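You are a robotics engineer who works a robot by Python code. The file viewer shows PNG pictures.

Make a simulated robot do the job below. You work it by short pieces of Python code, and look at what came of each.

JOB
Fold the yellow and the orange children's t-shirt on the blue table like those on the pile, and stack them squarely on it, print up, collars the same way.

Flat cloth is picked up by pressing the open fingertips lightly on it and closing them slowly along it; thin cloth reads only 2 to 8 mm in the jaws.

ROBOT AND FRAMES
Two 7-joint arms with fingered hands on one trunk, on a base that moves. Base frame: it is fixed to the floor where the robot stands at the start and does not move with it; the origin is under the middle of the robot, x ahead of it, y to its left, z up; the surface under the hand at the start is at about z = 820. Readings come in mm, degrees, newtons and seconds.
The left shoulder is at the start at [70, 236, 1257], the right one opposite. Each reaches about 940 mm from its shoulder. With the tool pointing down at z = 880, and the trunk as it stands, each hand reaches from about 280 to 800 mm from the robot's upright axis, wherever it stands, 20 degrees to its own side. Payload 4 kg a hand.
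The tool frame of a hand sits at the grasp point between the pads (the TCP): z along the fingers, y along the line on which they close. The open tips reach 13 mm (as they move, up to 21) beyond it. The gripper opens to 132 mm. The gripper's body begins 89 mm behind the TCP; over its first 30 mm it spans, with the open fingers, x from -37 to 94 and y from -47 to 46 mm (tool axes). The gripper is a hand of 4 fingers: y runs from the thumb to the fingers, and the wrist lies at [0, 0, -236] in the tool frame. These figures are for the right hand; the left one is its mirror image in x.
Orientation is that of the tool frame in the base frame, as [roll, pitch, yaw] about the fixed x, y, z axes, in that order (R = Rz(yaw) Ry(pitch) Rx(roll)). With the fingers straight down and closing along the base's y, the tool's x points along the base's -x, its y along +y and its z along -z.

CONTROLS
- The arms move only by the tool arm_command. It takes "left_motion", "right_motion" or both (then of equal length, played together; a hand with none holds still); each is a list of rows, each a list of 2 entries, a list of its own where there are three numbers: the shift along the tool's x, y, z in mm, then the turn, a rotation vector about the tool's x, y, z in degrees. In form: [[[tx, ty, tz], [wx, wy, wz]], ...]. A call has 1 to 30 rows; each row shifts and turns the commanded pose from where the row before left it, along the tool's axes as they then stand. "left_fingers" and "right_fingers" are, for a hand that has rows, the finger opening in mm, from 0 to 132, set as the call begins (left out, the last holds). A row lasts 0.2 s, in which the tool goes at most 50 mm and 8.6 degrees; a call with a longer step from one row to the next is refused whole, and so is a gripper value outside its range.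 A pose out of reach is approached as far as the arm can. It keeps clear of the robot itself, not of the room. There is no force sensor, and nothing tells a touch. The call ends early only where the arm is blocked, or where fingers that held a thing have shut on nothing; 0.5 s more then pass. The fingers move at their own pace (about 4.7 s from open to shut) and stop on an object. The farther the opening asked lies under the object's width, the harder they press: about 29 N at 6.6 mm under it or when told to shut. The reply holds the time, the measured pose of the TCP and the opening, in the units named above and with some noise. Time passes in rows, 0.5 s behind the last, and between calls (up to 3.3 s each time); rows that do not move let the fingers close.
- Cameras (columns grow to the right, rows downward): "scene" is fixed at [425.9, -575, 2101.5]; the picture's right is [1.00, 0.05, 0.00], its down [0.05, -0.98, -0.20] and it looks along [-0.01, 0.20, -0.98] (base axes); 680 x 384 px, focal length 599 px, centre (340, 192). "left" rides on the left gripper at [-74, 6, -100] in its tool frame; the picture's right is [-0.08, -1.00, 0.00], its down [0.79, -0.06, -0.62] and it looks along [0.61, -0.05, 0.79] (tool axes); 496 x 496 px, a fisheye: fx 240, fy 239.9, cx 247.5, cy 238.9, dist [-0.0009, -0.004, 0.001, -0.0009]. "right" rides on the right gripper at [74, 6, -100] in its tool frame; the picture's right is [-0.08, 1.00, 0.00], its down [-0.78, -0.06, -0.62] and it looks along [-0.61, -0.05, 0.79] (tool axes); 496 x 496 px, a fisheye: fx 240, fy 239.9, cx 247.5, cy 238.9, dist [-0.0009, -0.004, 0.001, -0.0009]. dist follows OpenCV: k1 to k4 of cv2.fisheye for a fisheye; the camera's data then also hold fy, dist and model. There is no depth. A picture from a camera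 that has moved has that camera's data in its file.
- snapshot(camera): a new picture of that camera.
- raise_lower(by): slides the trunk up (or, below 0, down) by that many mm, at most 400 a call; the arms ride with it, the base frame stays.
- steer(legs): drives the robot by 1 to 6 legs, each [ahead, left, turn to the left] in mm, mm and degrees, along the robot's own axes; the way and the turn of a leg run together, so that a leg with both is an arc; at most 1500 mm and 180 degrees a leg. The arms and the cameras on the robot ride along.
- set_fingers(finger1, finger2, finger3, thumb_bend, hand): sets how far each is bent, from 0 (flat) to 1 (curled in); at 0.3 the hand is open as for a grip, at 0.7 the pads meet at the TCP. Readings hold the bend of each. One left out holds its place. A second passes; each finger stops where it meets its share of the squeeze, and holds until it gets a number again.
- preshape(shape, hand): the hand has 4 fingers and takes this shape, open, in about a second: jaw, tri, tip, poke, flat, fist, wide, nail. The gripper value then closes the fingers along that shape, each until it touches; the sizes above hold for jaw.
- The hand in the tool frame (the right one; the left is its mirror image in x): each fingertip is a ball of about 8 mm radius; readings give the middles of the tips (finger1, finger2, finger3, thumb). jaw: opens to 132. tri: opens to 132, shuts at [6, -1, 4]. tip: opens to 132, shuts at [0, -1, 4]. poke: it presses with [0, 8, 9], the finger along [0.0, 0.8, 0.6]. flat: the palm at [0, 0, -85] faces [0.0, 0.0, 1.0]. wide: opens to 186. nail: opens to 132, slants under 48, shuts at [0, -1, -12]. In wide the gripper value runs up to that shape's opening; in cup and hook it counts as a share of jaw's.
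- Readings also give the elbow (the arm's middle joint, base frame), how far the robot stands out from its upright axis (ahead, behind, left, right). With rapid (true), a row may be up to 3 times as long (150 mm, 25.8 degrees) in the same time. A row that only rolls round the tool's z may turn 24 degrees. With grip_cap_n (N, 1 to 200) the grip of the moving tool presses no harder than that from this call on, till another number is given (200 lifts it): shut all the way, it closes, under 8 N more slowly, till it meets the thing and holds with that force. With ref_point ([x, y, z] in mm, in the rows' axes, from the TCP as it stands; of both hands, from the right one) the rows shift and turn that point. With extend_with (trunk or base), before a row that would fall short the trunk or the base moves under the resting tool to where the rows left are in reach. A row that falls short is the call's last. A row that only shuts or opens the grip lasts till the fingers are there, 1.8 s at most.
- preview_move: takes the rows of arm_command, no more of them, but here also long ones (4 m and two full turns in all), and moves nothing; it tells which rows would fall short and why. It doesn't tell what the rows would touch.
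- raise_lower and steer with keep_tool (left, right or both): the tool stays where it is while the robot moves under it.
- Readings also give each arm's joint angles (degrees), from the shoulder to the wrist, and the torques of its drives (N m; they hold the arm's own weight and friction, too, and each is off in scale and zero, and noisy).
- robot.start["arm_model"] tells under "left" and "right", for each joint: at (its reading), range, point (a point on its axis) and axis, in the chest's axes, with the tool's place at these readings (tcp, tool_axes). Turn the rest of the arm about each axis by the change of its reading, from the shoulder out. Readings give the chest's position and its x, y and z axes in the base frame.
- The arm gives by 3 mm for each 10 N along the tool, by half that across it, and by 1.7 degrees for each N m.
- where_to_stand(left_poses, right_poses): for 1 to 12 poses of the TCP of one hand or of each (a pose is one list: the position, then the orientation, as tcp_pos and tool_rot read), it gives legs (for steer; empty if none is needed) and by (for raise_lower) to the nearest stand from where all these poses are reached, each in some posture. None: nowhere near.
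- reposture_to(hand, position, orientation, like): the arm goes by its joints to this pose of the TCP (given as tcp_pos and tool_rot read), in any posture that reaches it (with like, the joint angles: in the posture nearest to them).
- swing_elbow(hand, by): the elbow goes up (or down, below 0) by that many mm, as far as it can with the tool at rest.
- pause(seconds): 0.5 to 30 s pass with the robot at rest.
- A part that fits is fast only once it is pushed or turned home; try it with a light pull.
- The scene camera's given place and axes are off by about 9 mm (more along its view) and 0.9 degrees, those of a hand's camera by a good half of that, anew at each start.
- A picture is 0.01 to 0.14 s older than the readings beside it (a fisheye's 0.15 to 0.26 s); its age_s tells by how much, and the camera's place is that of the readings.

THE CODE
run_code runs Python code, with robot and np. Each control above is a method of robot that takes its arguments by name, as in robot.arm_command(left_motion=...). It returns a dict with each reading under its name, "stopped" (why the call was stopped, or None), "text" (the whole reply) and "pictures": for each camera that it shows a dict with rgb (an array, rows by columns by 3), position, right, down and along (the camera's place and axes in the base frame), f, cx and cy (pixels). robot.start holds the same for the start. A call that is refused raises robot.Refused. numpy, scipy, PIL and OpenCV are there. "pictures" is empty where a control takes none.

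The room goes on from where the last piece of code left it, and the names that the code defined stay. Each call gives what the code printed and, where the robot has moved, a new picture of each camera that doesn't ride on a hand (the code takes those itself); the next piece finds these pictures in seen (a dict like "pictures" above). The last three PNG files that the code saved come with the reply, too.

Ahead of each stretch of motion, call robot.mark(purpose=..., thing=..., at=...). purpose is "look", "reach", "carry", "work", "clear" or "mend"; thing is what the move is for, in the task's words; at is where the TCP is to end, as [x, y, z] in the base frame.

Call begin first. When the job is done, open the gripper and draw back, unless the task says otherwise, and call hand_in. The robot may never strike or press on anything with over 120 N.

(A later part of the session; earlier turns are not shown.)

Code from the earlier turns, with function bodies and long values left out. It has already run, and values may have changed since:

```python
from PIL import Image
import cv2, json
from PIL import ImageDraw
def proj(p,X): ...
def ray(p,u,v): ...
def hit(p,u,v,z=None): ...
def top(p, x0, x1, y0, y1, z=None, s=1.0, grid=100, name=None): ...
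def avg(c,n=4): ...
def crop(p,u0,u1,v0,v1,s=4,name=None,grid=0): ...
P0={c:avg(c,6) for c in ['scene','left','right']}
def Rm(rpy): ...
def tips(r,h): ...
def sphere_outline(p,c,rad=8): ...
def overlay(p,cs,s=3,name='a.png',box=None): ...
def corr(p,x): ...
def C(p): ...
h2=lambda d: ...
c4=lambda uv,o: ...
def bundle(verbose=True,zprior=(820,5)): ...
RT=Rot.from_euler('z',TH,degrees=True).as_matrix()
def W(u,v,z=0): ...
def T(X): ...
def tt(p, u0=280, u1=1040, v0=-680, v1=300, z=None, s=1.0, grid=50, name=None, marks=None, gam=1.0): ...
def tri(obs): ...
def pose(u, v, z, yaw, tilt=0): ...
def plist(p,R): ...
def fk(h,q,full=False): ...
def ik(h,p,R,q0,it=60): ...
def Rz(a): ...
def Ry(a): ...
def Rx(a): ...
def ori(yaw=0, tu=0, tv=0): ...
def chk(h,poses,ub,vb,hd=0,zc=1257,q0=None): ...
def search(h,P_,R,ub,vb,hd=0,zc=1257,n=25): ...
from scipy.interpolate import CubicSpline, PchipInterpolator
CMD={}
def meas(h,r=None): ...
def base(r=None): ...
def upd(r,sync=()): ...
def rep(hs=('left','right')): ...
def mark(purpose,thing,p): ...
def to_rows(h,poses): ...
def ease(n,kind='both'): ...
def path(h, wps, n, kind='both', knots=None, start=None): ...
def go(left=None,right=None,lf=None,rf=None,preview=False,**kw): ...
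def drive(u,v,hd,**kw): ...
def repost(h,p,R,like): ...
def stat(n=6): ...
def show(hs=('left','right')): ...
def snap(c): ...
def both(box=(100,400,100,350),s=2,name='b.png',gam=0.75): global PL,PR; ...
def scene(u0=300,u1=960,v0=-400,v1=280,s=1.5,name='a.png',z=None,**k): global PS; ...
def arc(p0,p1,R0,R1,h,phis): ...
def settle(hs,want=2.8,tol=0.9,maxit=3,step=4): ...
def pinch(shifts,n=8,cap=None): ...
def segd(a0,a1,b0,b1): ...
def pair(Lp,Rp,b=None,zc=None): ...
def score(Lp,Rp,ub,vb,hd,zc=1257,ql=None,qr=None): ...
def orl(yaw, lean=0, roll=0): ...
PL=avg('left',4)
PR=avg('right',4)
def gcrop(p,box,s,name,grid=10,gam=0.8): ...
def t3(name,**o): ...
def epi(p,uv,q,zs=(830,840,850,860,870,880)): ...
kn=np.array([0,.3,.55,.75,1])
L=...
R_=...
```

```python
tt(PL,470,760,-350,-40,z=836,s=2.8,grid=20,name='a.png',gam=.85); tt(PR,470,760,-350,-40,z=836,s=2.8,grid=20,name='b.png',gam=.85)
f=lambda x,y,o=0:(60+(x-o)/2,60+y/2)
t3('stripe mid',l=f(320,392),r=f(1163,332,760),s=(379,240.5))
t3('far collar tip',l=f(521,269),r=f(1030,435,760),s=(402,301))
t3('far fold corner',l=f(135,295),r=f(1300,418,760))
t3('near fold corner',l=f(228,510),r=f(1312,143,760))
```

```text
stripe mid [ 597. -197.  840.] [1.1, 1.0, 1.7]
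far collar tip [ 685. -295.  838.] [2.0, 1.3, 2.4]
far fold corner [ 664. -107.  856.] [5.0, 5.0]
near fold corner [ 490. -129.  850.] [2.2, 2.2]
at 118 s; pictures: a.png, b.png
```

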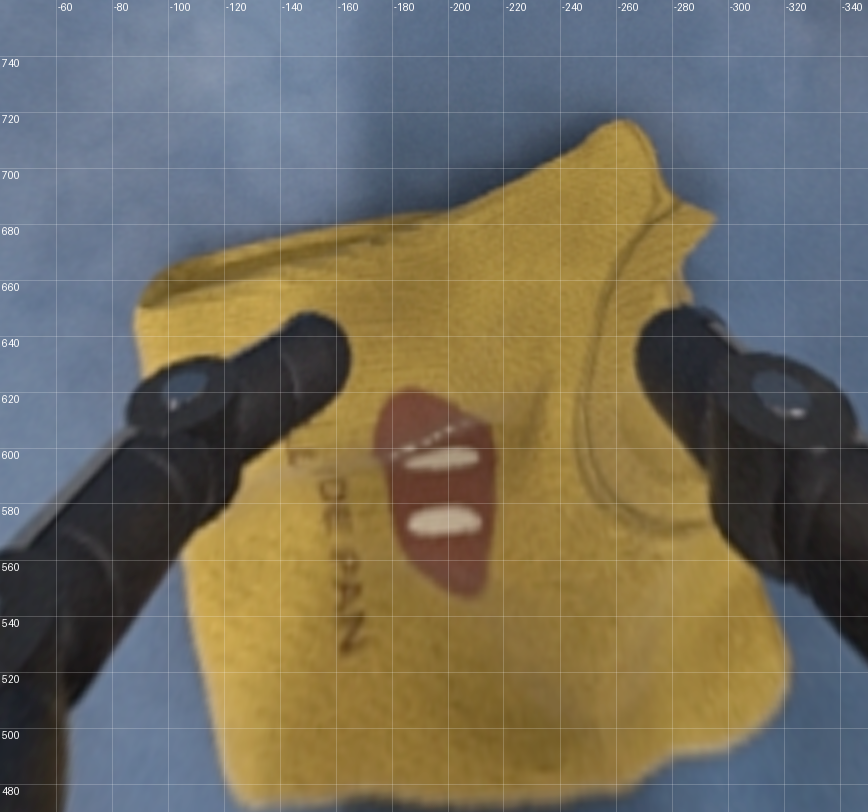

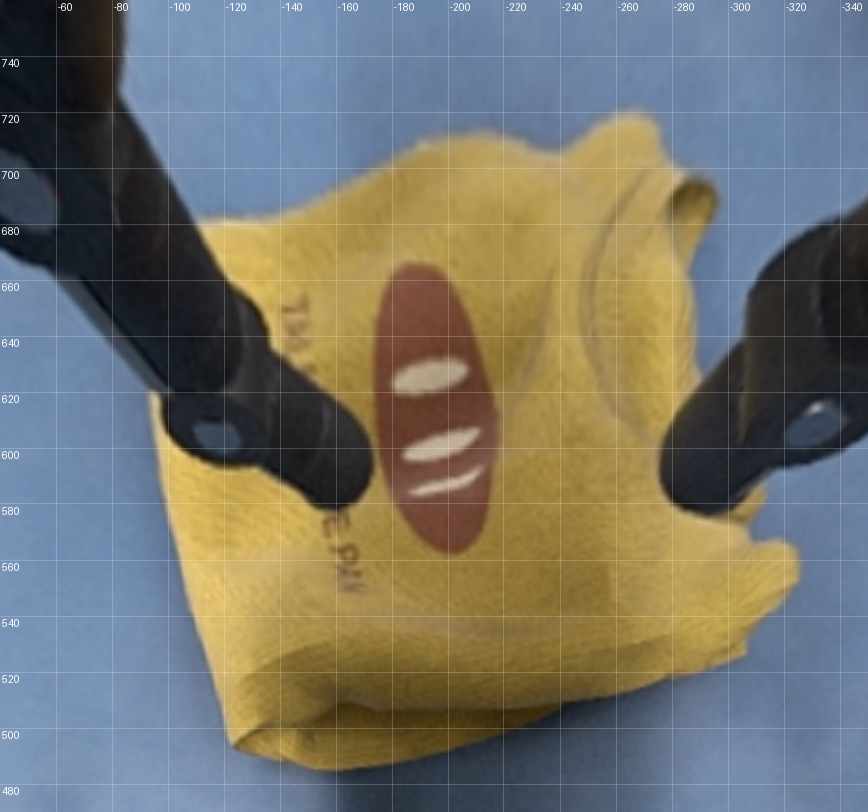

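```python
mark('reach','yellow t-shirt',(653,-119,836))
L=path('left',[((660,-122,895),orl(11,0,-4)),((653,-119,865),None),((653,-119,836),None)],14)
R_=path('right',[((510,-149,900),orl(11,8,-4)),((511,-147,870),None),((511,-147,839),None)],14)
go(L,R_); show(); settle(['left','right']); both((60,440,60,400),2)
```

```text
left z 836.0 err [0.  3.7 0.4] w 51.3 tq [20.07, -0.61, 9.02, 1.03, -0.22, -0.02, -0.22] tips [[101.7, -11.9], [33.0, 5.3], [101.5, -12.6], [-35.0, 3.1]]
right z 839.0 err [-0.6  3.4  0.6] w 51.0 tq [15.27, 1.48, 6.11, -1.4, 0.2, -0.04, -0.02] tips [[101.8, -11.4], [33.4, 4.5], [102.3, -11.9], [-35.3, 3.5]]
left z 832.6 err [0.4 2.9 2.5] w 49.5 tq [17.66, -1.13, 8.85, 1.39, -0.31, 0.12, -0.26] tips [[101.7, -11.9], [33.0, 5.3], [101.5, -12.6], [-34.2, 3.7]]
right z 835.8 err [-0.4  3.6  2.6] w 51.1 tq [13.05, 2.3, 5.39, -0.6, 0.76, -0.07, -0.08] tips [[101.8, -11.4], [33.4, 4.5], [102.3, -11.9], [-35.3, 3.5]]
at 122 s; pictures: scene, b.png
```

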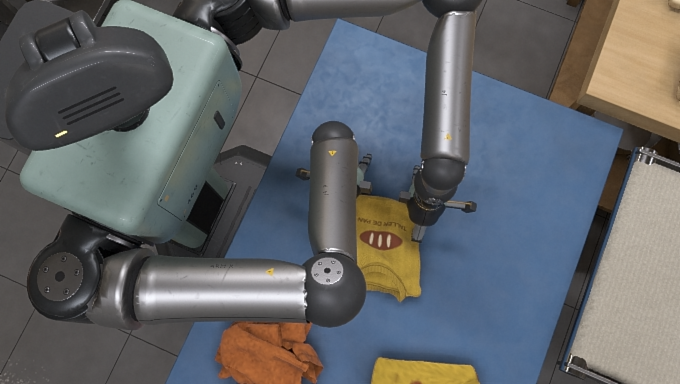

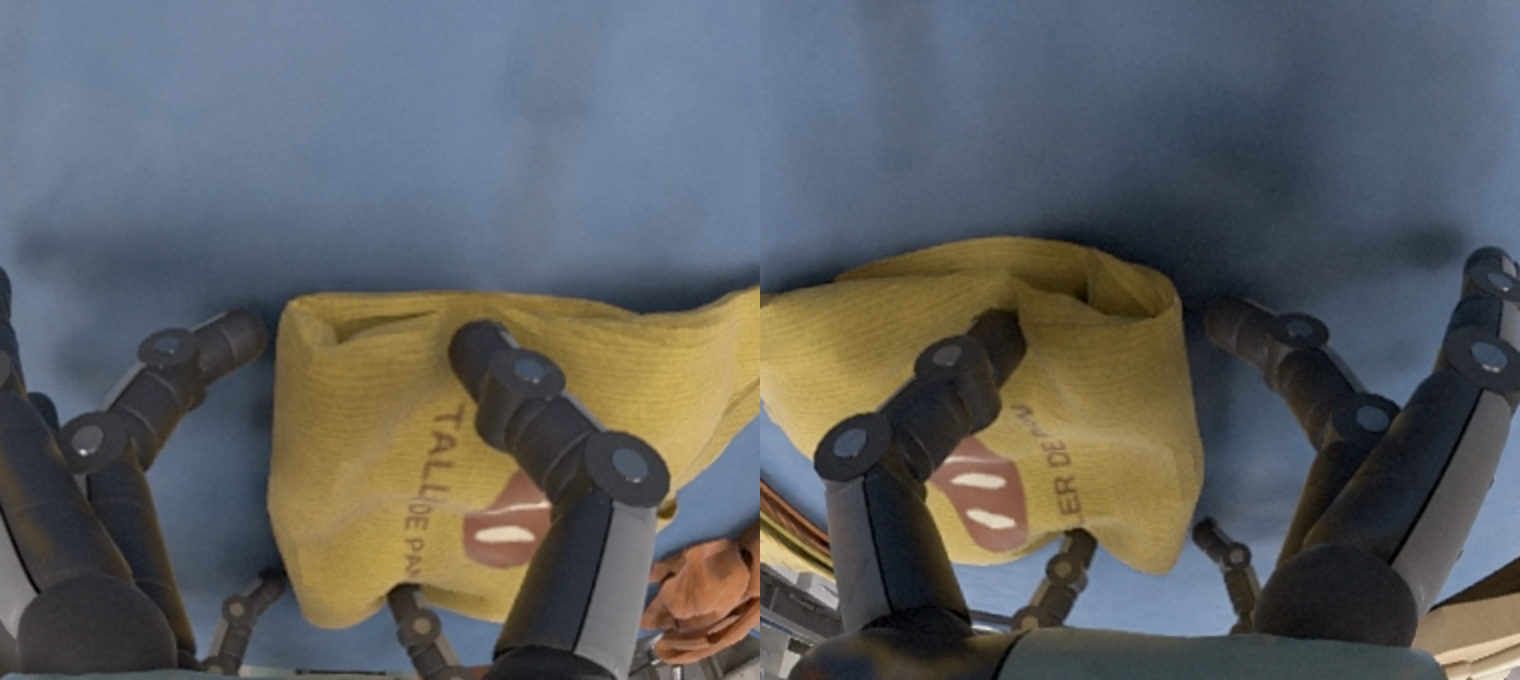

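```python
mark('carry','yellow t-shirt',(720,-497,885))
d=np.array([0.19,-0.98,0])
pinch({'left':d*21,'right':d*21},n=10); both((60,440,60,400),2)
```

```text
left z 832.6 err [0.3 2.7 3.1] w 6.1 tq [18.22, -0.59, 7.89, 0.99, -0.57, -0.08, -0.18] tips [[98.8, -8.9], [6.5, 5.2], [97.5, -9.2], [-12.7, 3.1]]
right z 835.8 err [-0.4  3.8  4. ] w 10.8 tq [13.21, 1.5, 3.91, -0.92, 0.26, 0.05, -0.05] tips [[101.8, -11.4], [11.9, 6.6], [102.3, -11.9], [-16.8, 2.4]]
at 126 s; pictures: scene, b.png
```

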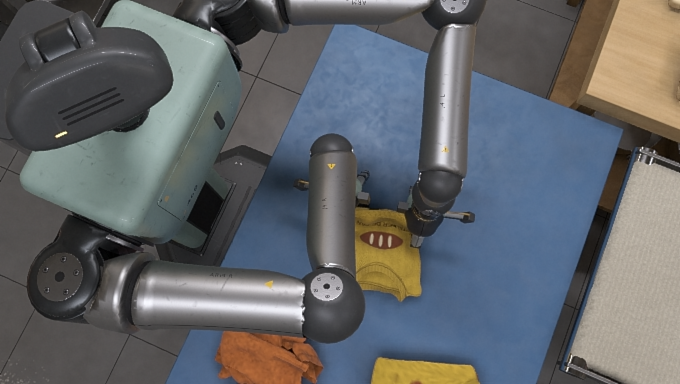

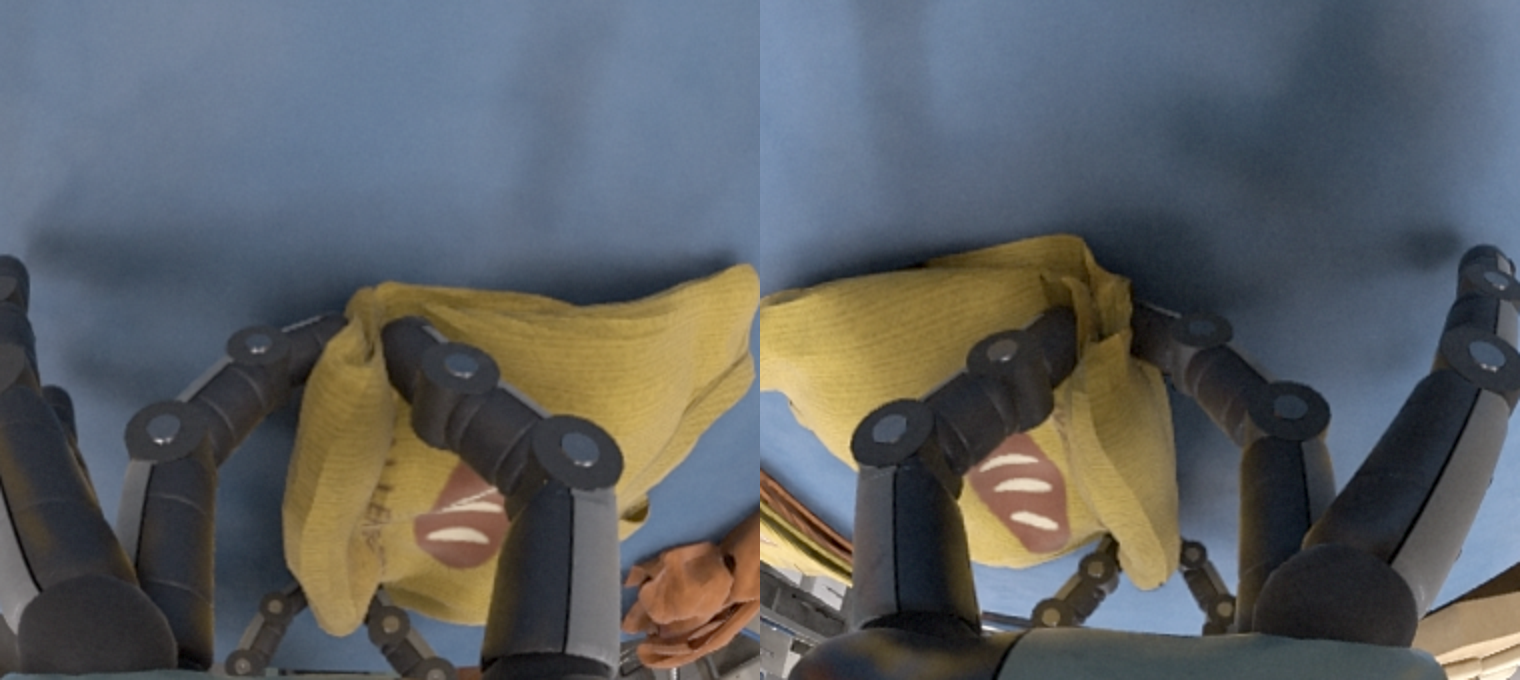

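```python
def two(M,phi,half,roll=0,lean=(0,0),dz=0):
    e=np.array([np.cos(np.radians(phi+90)),np.sin(np.radians(phi+90)),0]); M=np.array(M,float)
    return (M+half*e-[0,0,dz],orl(phi+90,lean[0],roll)),(M-half*e+[0,0,dz],orl(phi+90,lean[1],roll))
def twopath(keys,n,kind='both',knots=None):
    # keys: rows of (u,v,z,phi,half,roll,leanL,leanR,dz); first = now
    K=np.array(keys,float)
    if knots is None:
        d=np.maximum(np.linalg.norm(np.diff(K[:,:3],axis=0),axis=1),np.abs(np.diff(K[:,3]))*3); knots=np.r_[0,np.cumsum(d)]/d.sum()
    S_=PchipInterpolator(knots,K)(np.clip(ease(n,kind),0,1))
    o=[two(k[:3],k[3],k[4],k[5],k[6:8],k[8]) for k in S_]
    return [a for a,b in o],[b for a,b in o]
pl,pr=CMD['left'][0],CMD['right'][0]; M=(pl+pr)/2; half=np.linalg.norm((pl-pr)[:2])/2; print(M,half,np.degrees(np.arctan2(*(pl-pr)[1::-1])))
K0=[*M,-79,half,-4,0,8,1.6]
K1=[597,-205,935,-79,half+1,-8,-3,8,1.5]
K2=[615,-262,1050,-72,half+1.5,-8,-5,8,1.5]
L,R_=twopath([K0,K1,K2],14)
go(L,R_,preview=True)
go(L,R_); show(); both((60,440,30,400),2)
```

```text
[ 585.99 -153.58  834.2 ] 72.3671196055225 11.154659738928299
every row is in reach
left fingertips at the last pose, as now bent (base frame): [[584.0, -388.0, 1032.0], [558.0, -456.0, 1043.0], [538.0, -386.0, 1036.0], [558.0, -476.0, 1049.0]]
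right fingertips at the last pose, as now bent (base frame): [[392.0, -376.0, 1035.0], [411.0, -452.0, 1047.0], [438.0, -380.0, 1041.0], [409.0, -470.0, 1053.0]]
left z 1048.5 err [0.1 2.4 0.3] w 6.5 tq [20.86, 0.33, 11.0, -1.74, 0.1, 0.09, -0.27] tips [[76.8, 3.1], [6.5, 5.2], [76.8, 3.7], [-13.5, 1.8]]
right z 1051.5 err [-0.5  2.1  0.4] w 6.6 tq [14.8, 3.24, 5.64, -4.45, -0.18, -0.18, -0.12] tips [[77.9, 3.8], [5.3, 4.5], [78.1, 3.8], [-14.5, 2.2]]
at 132 s; pictures: scene, b.png
```

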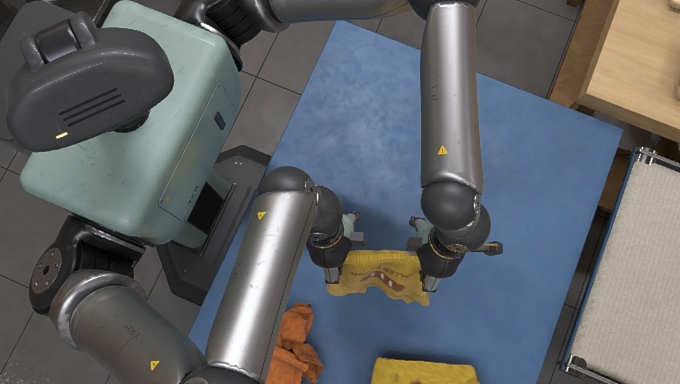

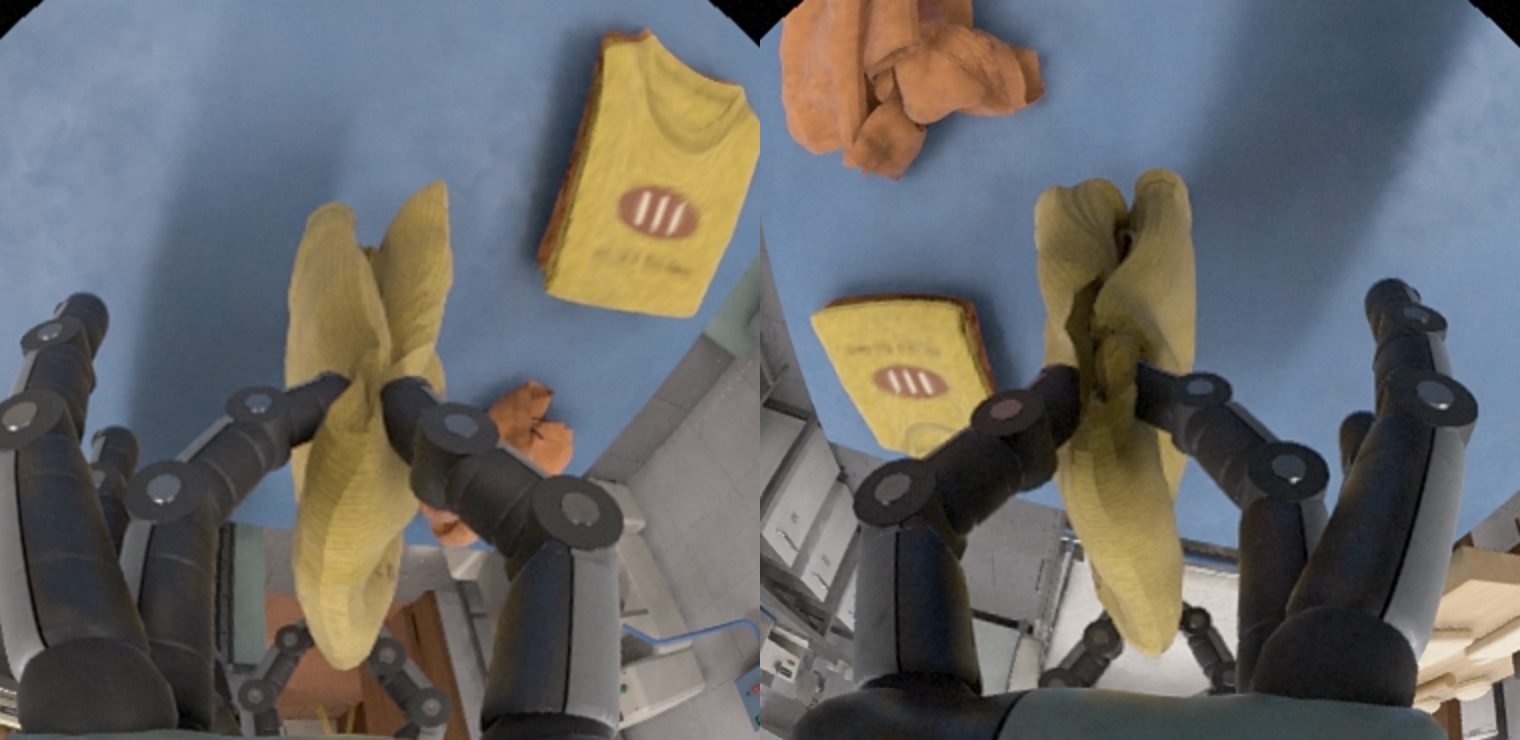

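```python
f=lambda x,y,o=0:(60+(x-o)/2,30+y/2)
PLp=avg('left',3)
for n,l,r in [('print mid',f(659,212),(172.5,250.5)),('fold left',f(548,290),(209.5,212)),('fold right',f(692,316),(119.5,216)),('tip left',f(648,30),(205.5,292.5)),('tip right',f(743,86),(165,291.5)),('shoulder left',f(606,43),(221.5,288))]:
    X,e=tri([(PLp,l),(P0['right'],r)]); print(n,T(X).round(0),e)
tt(PLp,660,960,-620,-320,z=860,s=3,grid=20,name='a.png'); tt(P0['right'],660,960,-620,-320,z=860,s=3,grid=20,name='b.png')
```

```text
print mid [ 783. -470.  857.] [3.7, 3.7]
fold left [ 683. -418.  855.] [1.4, 1.4]
fold right [ 727. -576.  860.] [4.5, 4.5]
tip left [ 894. -387.  850.] [4.6, 4.6]
tip right [ 917. -480.  856.] [3.0, 3.0]
shoulder left [ 860. -357.  858.] [2.9, 2.9]
at 132 s; pictures: a.png, b.png
```

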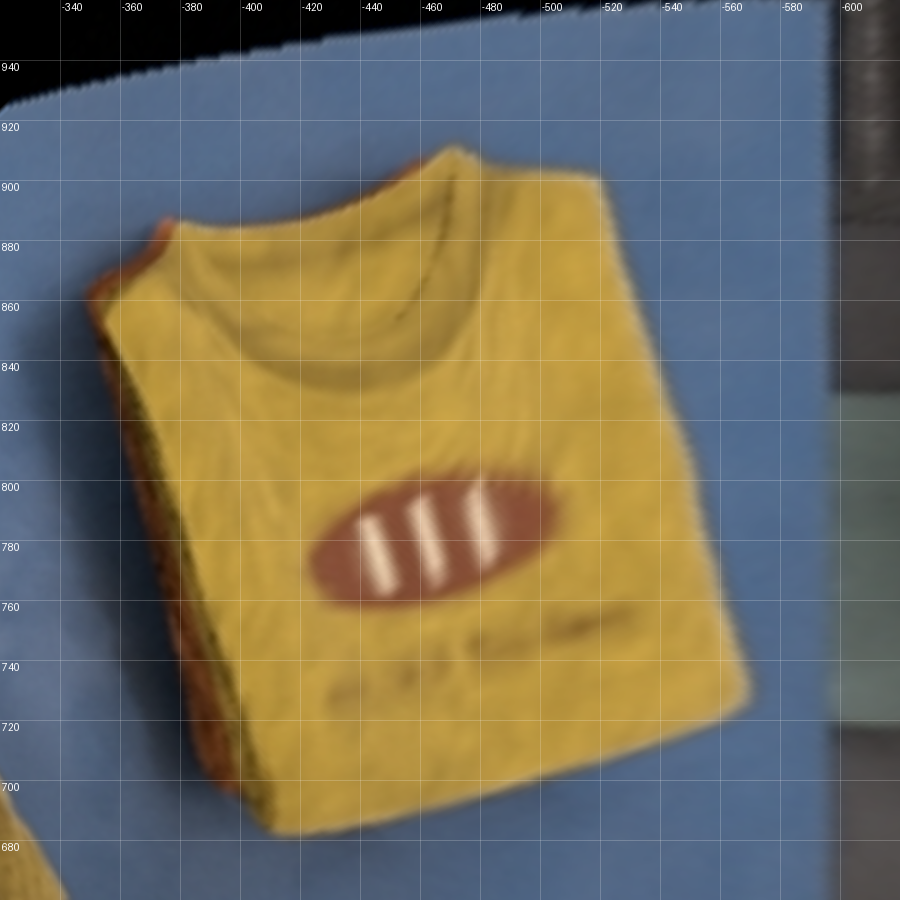

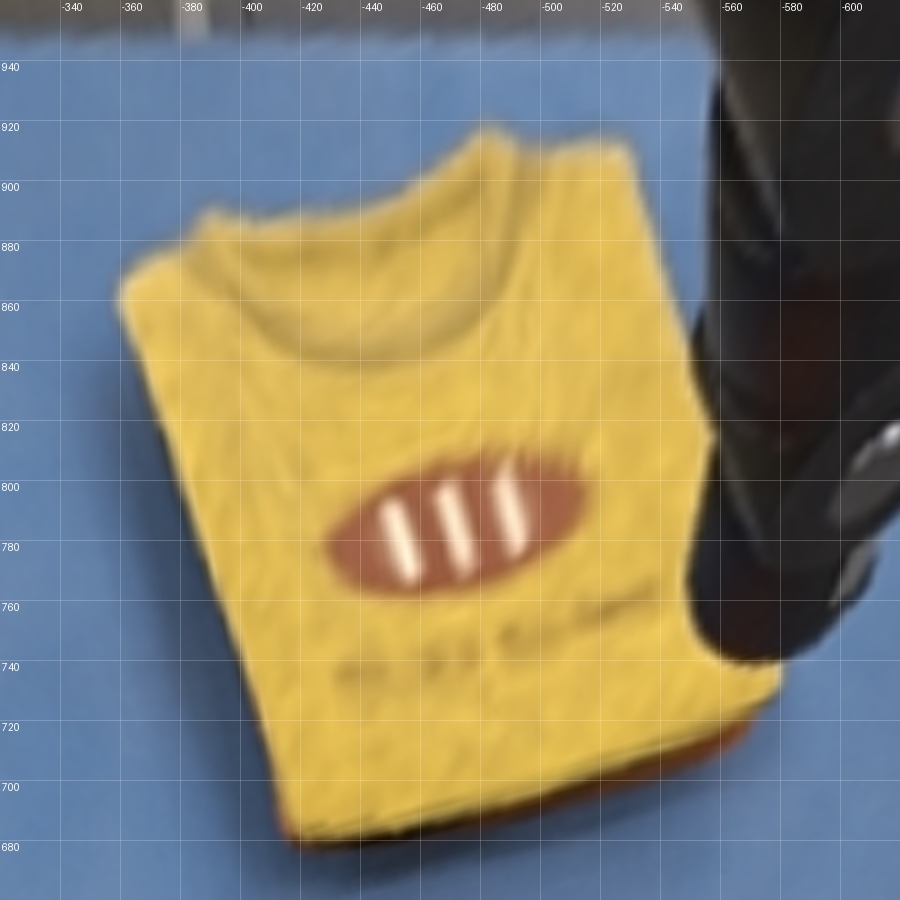

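```python
PF=np.array([699,-496.]); PA=17.; pd=np.array([np.cos(np.radians(PA)),np.sin(np.radians(PA))])
H=half+1.5
far=PF+pd*245; print(far)
K3=[740,-245,1072,-25,H,-18,-6,8,1]
K4=[far[0],far[1]+215,1072,PA,H,-35,-6,6,0]
L,R_=twopath([K2,K3,K4],22)
r=go(L,R_,preview=True)
```

```text
[ 933.29466521 -424.36893234]
every row is in reach
left fingertips at the last pose, as now bent (base frame): [[747.0, -425.0, 1023.0], [803.0, -449.0, 1064.0], [743.0, -470.0, 1027.0], [817.0, -449.0, 1078.0]]
right fingertips at the last pose, as now bent (base frame): [[733.0, -613.0, 1023.0], [794.0, -596.0, 1066.0], [735.0, -567.0, 1027.0], [809.0, -598.0, 1080.0]]
at 132 s; pictures: scene
```

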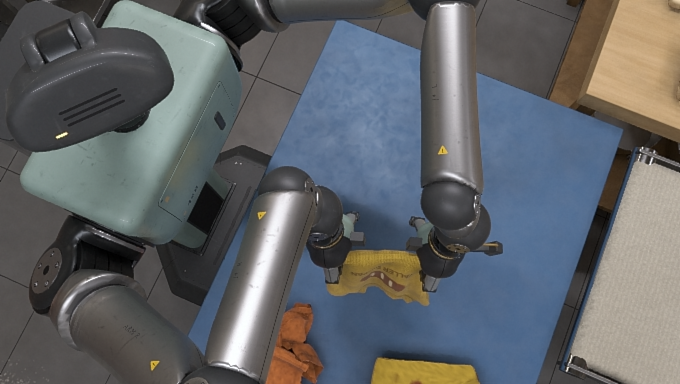

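```python
go(L,R_); show()
ub,vb,hd=base(); drive(ub,vb-215,0); print(meas('left')[0],meas('right')[0],base())
both((0,496,0,400),2)
```

```text
left z 1072.0 err [ 0.   2.2 -0.1] w 6.5 tq [25.18, -0.09, 11.24, -1.49, 0.23, -0.62, -0.28] tips [[76.8, 3.1], [7.4, 3.9], [76.8, 3.7], [-13.5, 1.8]]
right z 1072.0 err [-0.5  1.7  0.6] w 6.5 tq [26.5, 1.97, 6.49, -5.84, 1.08, -0.53, -0.06] tips [[77.9, 3.8], [5.3, 4.5], [78.1, 3.8], [-14.5, 2.2]]
[ 912.31460787 -353.51354467 1072.1       ] [ 955.60015874 -495.67366948 1072.7       ] (np.float64(162.11245570210613), np.float64(-456.0202316852101), 0.3000000000000007)
at 141 s; pictures: scene, b.png
```

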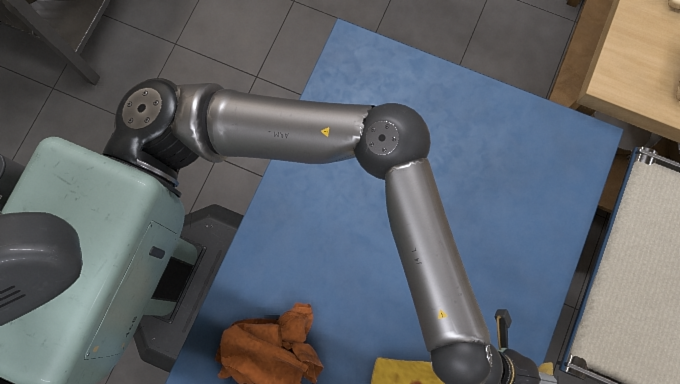

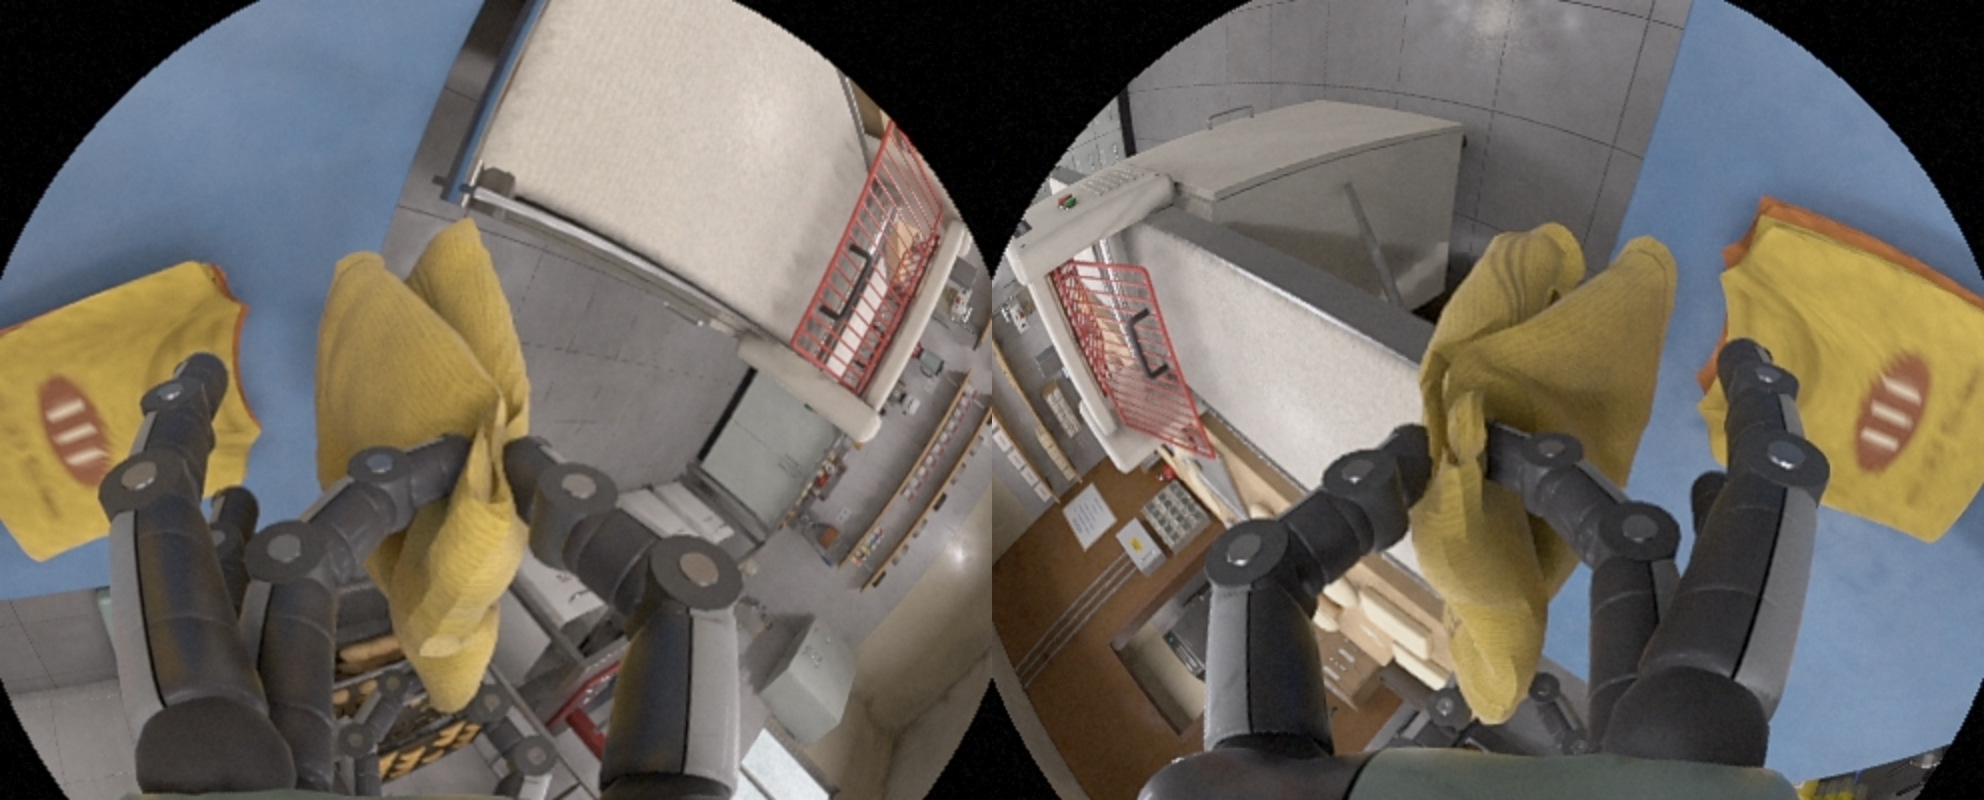

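```python
pe=np.array([-pd[1],pd[0]])
def SP(X): X=np.array(X); return np.array([(X[:2]-PF)@pd,(X[:2]-PF)@pe,*X[2:]])
def PS_(s,t,z): return np.array([*(PF+s*pd+t*pe),z])
for n,p,uv in [('L hem',PL,(178,128)),('L shoulder',PL,(233,111)),('R hem',PR,((1650-992)/2,120)),('R shoulder',PR,((1555-992)/2,113))]:
    print(n,[SP(T(hit(C(p),*uv,z=z))).round(0).tolist() for z in (890,905,920)])
for n,p,uv in [('L pile tip',PL,(122,153)),('L pile tip2',PL,(130,217)),('L pile shoulder',PL,(101,131)),('R pile tip',PR,((1722-992)/2,137)),('R pile shoulder',PR,((1762-992)/2,108)),('R fold left',PR,((1930-992)/2,270))]:
    print(n,SP(T(hit(C(p),*uv,z=855))).round(0))
print(SP(meas('left')[0]),SP(meas('right')[0]))
```

```text
L hem [[284.0, 77.0, 890.0], [279.0, 82.0, 905.0], [273.0, 87.0, 920.0]]
L shoulder [[357.0, 91.0, 890.0], [347.0, 96.0, 905.0], [337.0, 100.0, 920.0]]
R hem [[256.0, -85.0, 890.0], [251.0, -90.0, 905.0], [247.0, -94.0, 920.0]]
R shoulder [[314.0, -86.0, 890.0], [306.0, -90.0, 905.0], [298.0, -94.0, 920.0]]
L pile tip [221.  47. 855.]
L pile tip2 [216. -52. 855.]
L pile shoulder [199.  82. 855.]
R pile tip [219. -63. 855.]
R pile shoulder [ 199. -104.  855.]
R fold left [ 12.  75. 855.]
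[ 245.65278187   73.89331935 1072.1       ] [ 245.48336199  -74.71055442 1072.7       ]
at 141 s; pictures: none, as the robot has not moved
```

```python
def KP(s,t,z,roll,phi=PA,h=None): return [*PS_(s,t,z),phi,h or H,roll,-6,6,0]
pl,pr=CMD['left'][0],CMD['right'][0]; M=(pl+pr)/2
keys=[[*M,PA,H,-35,-6,6,0],KP(195,-4,1027,-36),KP(110,-4,965,-35),KP(48,-4,898,-30)]
L,R_=twopath(keys,20)
go(L,R_,preview=True)
go(L,R_); show(); both((0,496,0,400),2)
```

```text
every row is in reach
left fingertips at the last pose, as now bent (base frame): [[470.0, -618.0, 854.0], [529.0, -643.0, 891.0], [466.0, -664.0, 859.0], [545.0, -643.0, 903.0]]
right fingertips at the last pose, as now bent (base frame): [[457.0, -806.0, 854.0], [521.0, -789.0, 891.0], [459.0, -760.0, 858.0], [537.0, -791.0, 904.0]]
left z 898.0 err [0.7 1.  0.5] w 6.5 tq [20.94, -0.36, 10.49, 0.43, -0.27, -0.33, -0.36] tips [[76.8, 3.1], [7.4, 3.9], [76.8, 3.7], [-13.5, 1.8]]
right z 898.0 err [-0.   1.8  0.2] w 6.5 tq [20.5, -0.17, 7.87, -1.61, 0.77, -0.41, -0.07] tips [[77.9, 3.8], [5.3, 4.5], [78.1, 3.8], [-14.5, 2.2]]
at 146 s; pictures: scene, b.png
```

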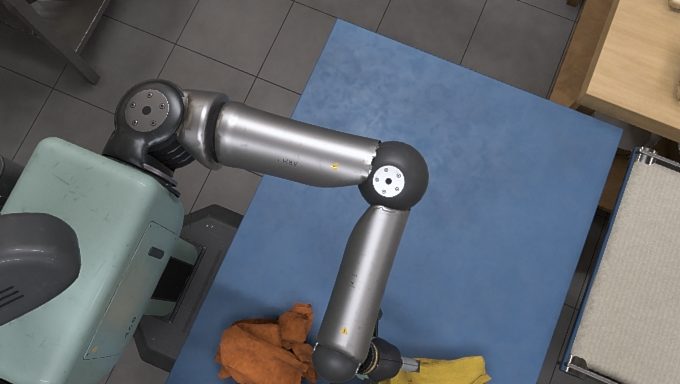

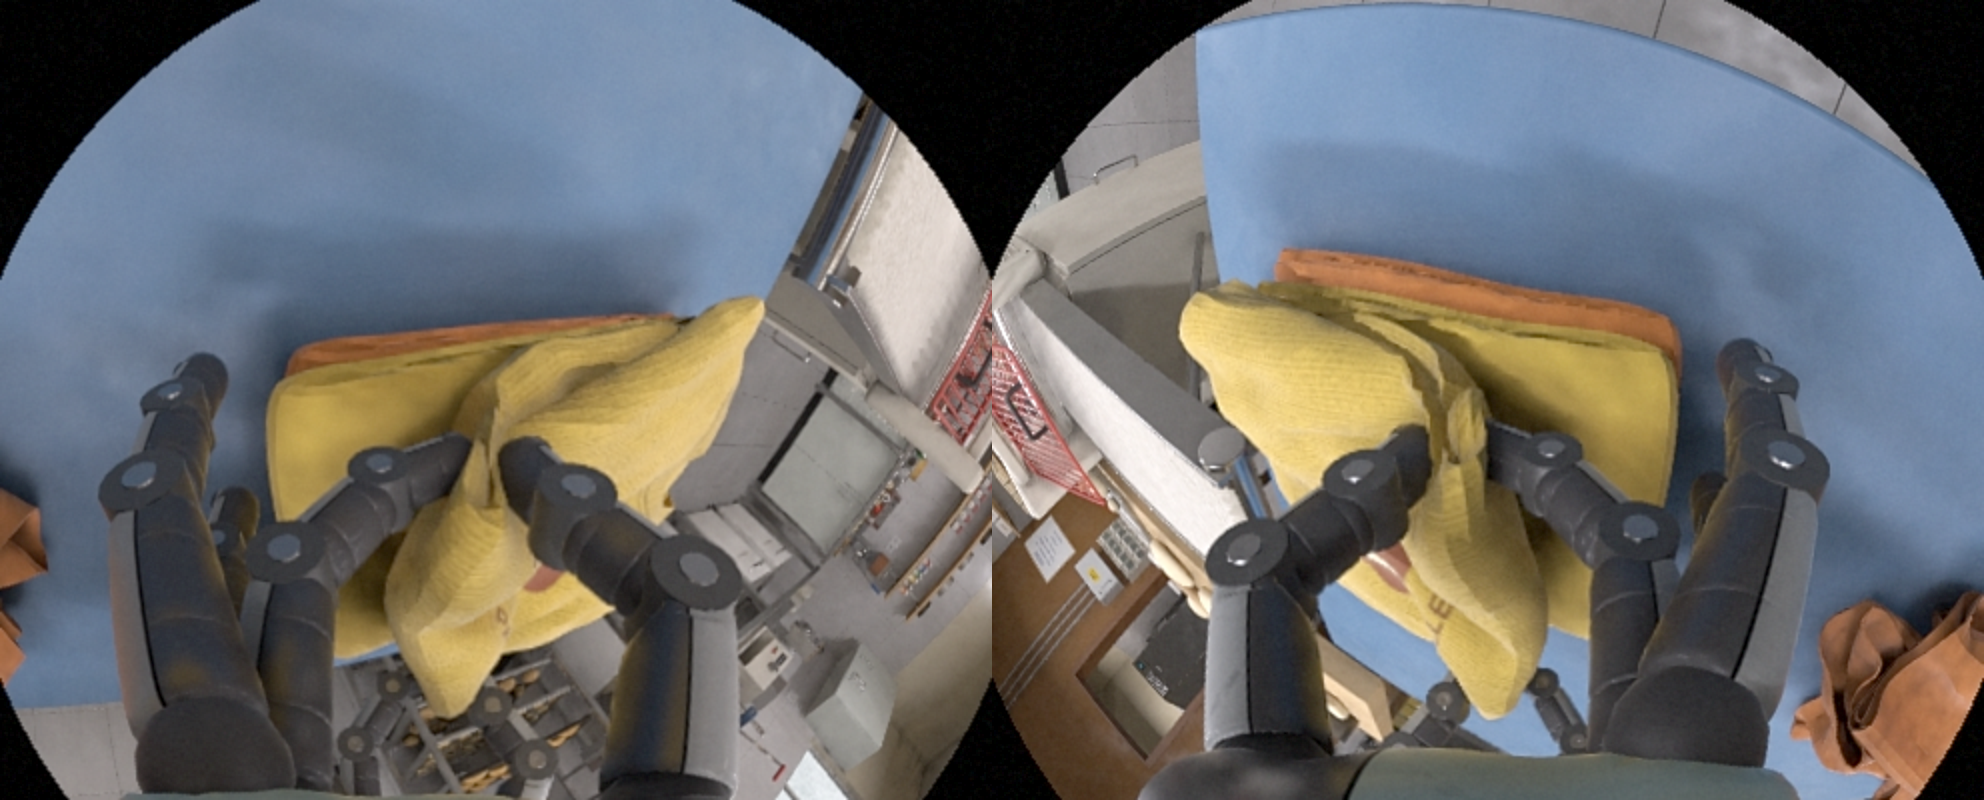

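```python
PS=avg('scene',3); gcrop(PS,(360,510,330,384),8,'a.png')
print(SP(t3('L shoulder',l=(381,151),s=(483,357))).round(0))
for n,p,uv,z in [('pile fold L',PL,(137,192),852),('pile fold R',PR,((1668-992)/2,178),852),('R shoulder',PR,((1185-992)/2,150),875),('fold end near L',PL,(215,262),915),('fold end mid',PL,(197,305),925)]:
    print(n,SP(T(hit(C(p),*uv,z=z))).round(0))
```

```text
L shoulder [ 872. -337.  873.] [0.8, 0.8]
[212. 101. 873.]
pile fold L [  6.  82. 852.]
pile fold R [  7. -93. 852.]
R shoulder [ 228. -106.  875.]
fold end near L [ 29.  78. 915.]
fold end mid [ 15.  66. 925.]
at 146 s; pictures: a.png
```

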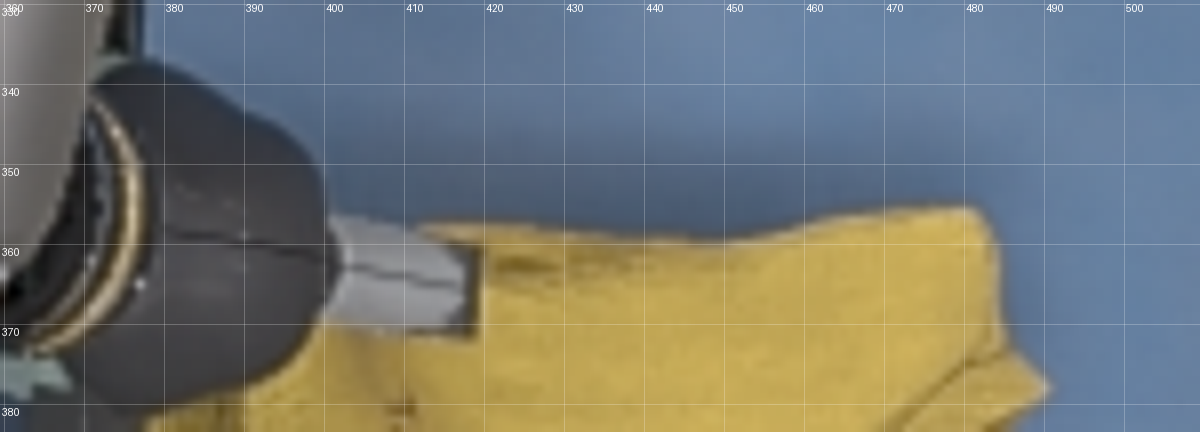

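```python
L,R_=twopath([KP(48,-4,898,-30),KP(33,-6,895,-30),KP(33,-6,883,-30)],6)
go(L,R_); show()
mark('clear','yellow t-shirt',PS_(-30,-6,960))
L,R_=twopath([KP(33,-6,883,-30),KP(31,-6,885,-30),KP(26,-6,891,-29),KP(5,-6,900,-26),KP(-20,-6,925,-18),KP(-10,-6,985,-8,h=H+25)],18,kind='lin',knots=np.array([0,.18,.4,.6,.78,1]))
go(L,R_,preview=True)
go(L,R_,lf=60,rf=60); show(); both((0,496,0,400),2)
```

```text
left z 883.0 err [-0.1  1.   0.7] w 6.5 tq [19.62, 0.7, 10.51, 0.27, -0.28, -0.26, -0.21] tips [[76.8, 3.1], [7.4, 3.9], [76.8, 3.7], [-13.5, 1.8]]
right z 883.0 err [0.6 0.7 0.7] w 6.5 tq [20.16, 0.09, 7.63, -0.85, 0.89, -0.36, -0.15] tips [[77.9, 3.8], [5.3, 4.5], [78.1, 3.8], [-14.5, 2.2]]
every row is in reach
left fingertips at the last pose, as now bent (base frame): [[402.0, -589.0, 968.0], [470.0, -616.0, 980.0], [399.0, -635.0, 973.0], [489.0, -616.0, 985.0]]
right fingertips at the last pose, as now bent (base frame): [[386.0, -830.0, 968.0], [459.0, -812.0, 980.0], [388.0, -784.0, 973.0], [479.0, -814.0, 985.0]]
left z 985.0 err [0.2 1.4 0.7] w 60.8 tq [19.65, -0.66, 10.74, -0.44, -0.13, 0.03, -0.21] tips [[103.0, -14.0], [37.6, 4.8], [102.4, -12.2], [-39.8, 3.2]]
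right z 985.0 err [ 0.3  1.4 -0.1] w 60.1 tq [20.39, -0.62, 7.64, -3.08, 0.44, -0.15, -0.05] tips [[101.5, -12.9], [37.7, 4.7], [103.3, -11.9], [-39.1, 3.7]]
at 154 s; pictures: scene, b.png
```

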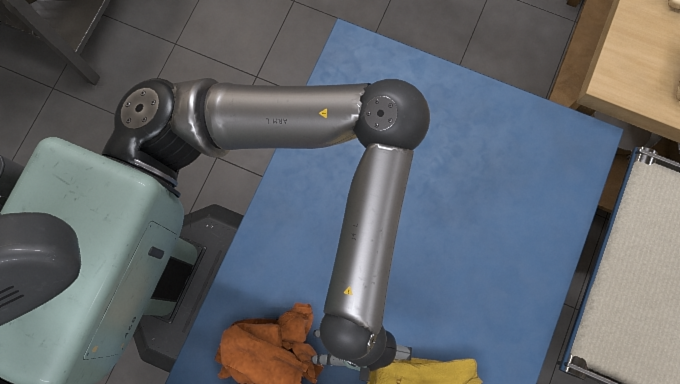

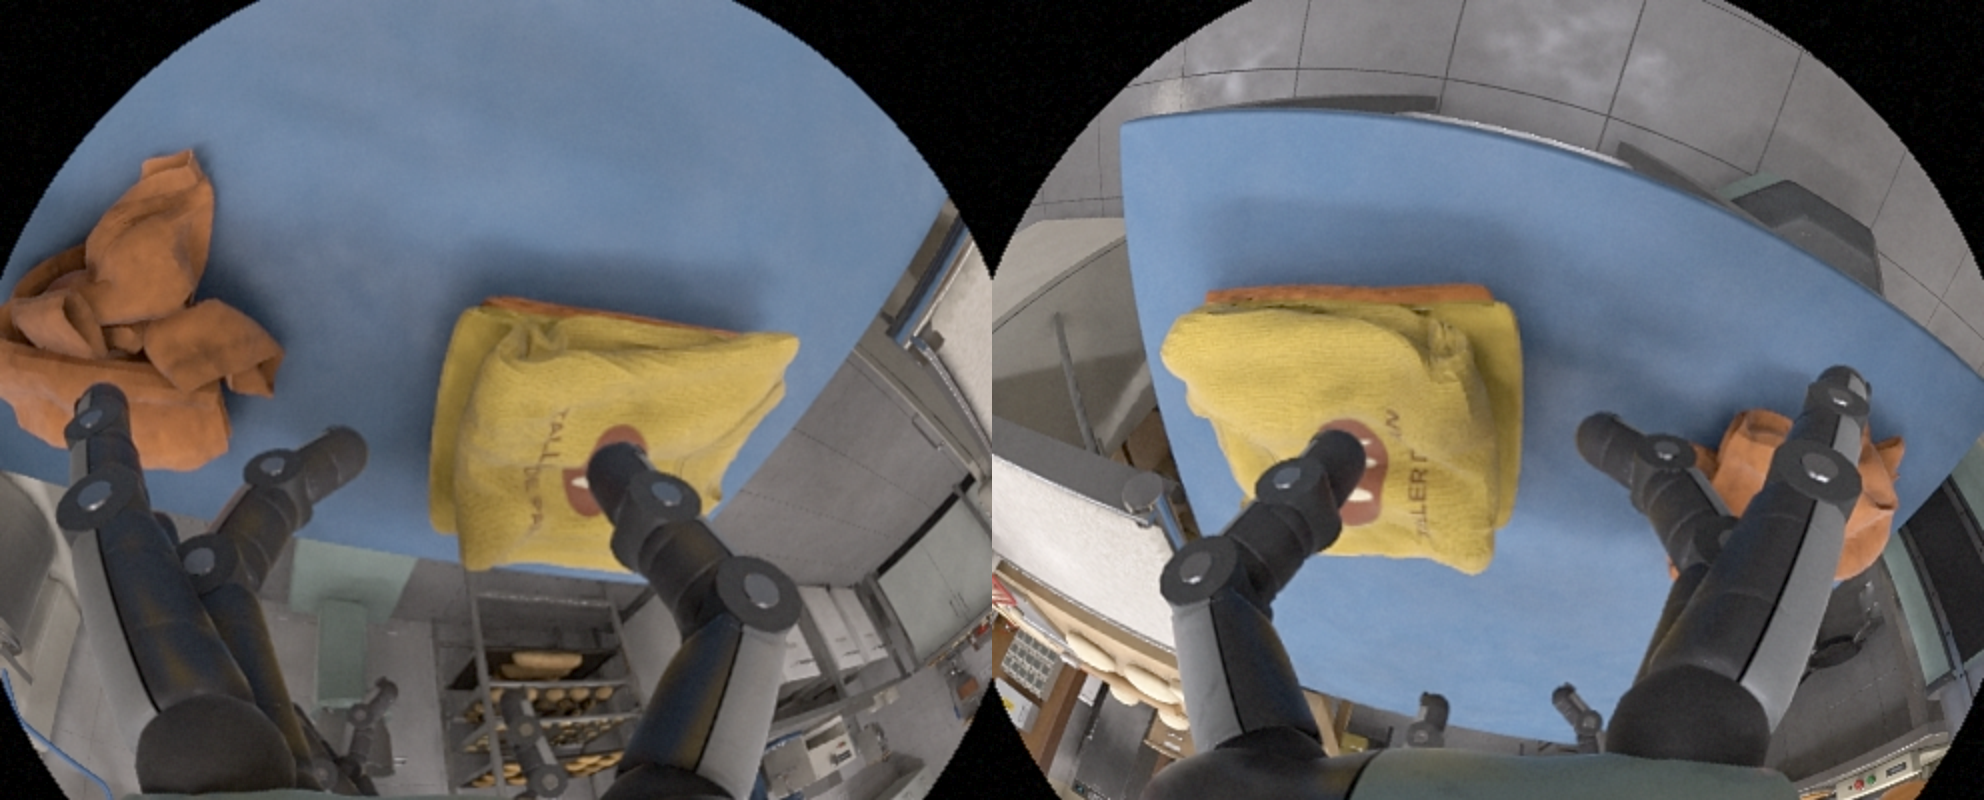

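```python
PL=avg('left',3); PR=avg('right',3); PS=avg('scene',3)
def pv(p,z,name=None,s=3,box=(-50,270,-140,140)):
    q=C(p); ss=box[1]-np.arange(int((box[1]-box[0])*s))/s; ts=box[3]-np.arange(int((box[3]-box[2])*s))/s
    Tt,Ss=np.meshgrid(ts,ss); UV=PF+Ss[...,None]*pd+Tt[...,None]*pe
    uv=proj(q,np.concatenate([UV,np.full_like(Ss,z)[...,None]],-1)@RT.T).astype(np.float32)
    I=Image.fromarray(cv2.remap(p['rgb'],uv[...,0],uv[...,1],cv2.INTER_CUBIC)); D=ImageDraw.Draw(I,'RGBA')
    for a in range(-40,box[1],20): D.line([(0,(box[1]-a)*s),(I.width,(box[1]-a)*s)],fill=(255,255,255,45)); D.text((2,(box[1]-a)*s),str(a))
    for a in range(-120,box[3],20): D.line([((box[3]-a)*s,0),((box[3]-a)*s,I.height)],fill=(255,255,255,45)); D.text(((box[3]-a)*s,2),str(a))
    D.rectangle([(box[3]-83)*s,(box[1]-218)*s,(box[3]+94)*s,(box[1]-2)*s],outline=(255,0,0,200))
    if name: I.save(name)
    return np.array(I)
Image.fromarray(np.hstack([pv(PL,882),pv(PR,882)])).save('a.png')
for x,y in [(1210,107),(1438,98),(1620,147),(1720,190),(1780,182),(1410,113),(1620,160)]:
    print((x,y),[T(hit(C(PR),(x-992)/2,y/2,z=z)).round(0).tolist() for z in (20,300,700)])
gcrop(PR,(90,470,20,160),4,'b.png',grid=0,gam=.6)
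```

```text
(1210, 107) [[1526.0, -617.0, 20.0], [1313.0, -636.0, 300.0], [1009.0, -662.0, 700.0]]
(1438, 98) [[960.0, -659.0, 20.0], [897.0, -666.0, 300.0], [807.0, -677.0, 700.0]]
(1620, 147) [[576.0, -646.0, 20.0], [615.0, -657.0, 300.0], [670.0, -672.0, 700.0]]
(1720, 190) [[343.0, -638.0, 20.0], [443.0, -651.0, 300.0], [586.0, -669.0, 700.0]]
(1780, 182) [[220.0, -719.0, 20.0], [353.0, -710.0, 300.0], [542.0, -698.0, 700.0]]
(1410, 113) [[1013.0, -616.0, 20.0], [936.0, -635.0, 300.0], [826.0, -661.0, 700.0]]
(1620, 160) [[568.0, -619.0, 20.0], [609.0, -637.0, 300.0], [667.0, -662.0, 700.0]]
at 154 s; pictures: a.png, b.png
```

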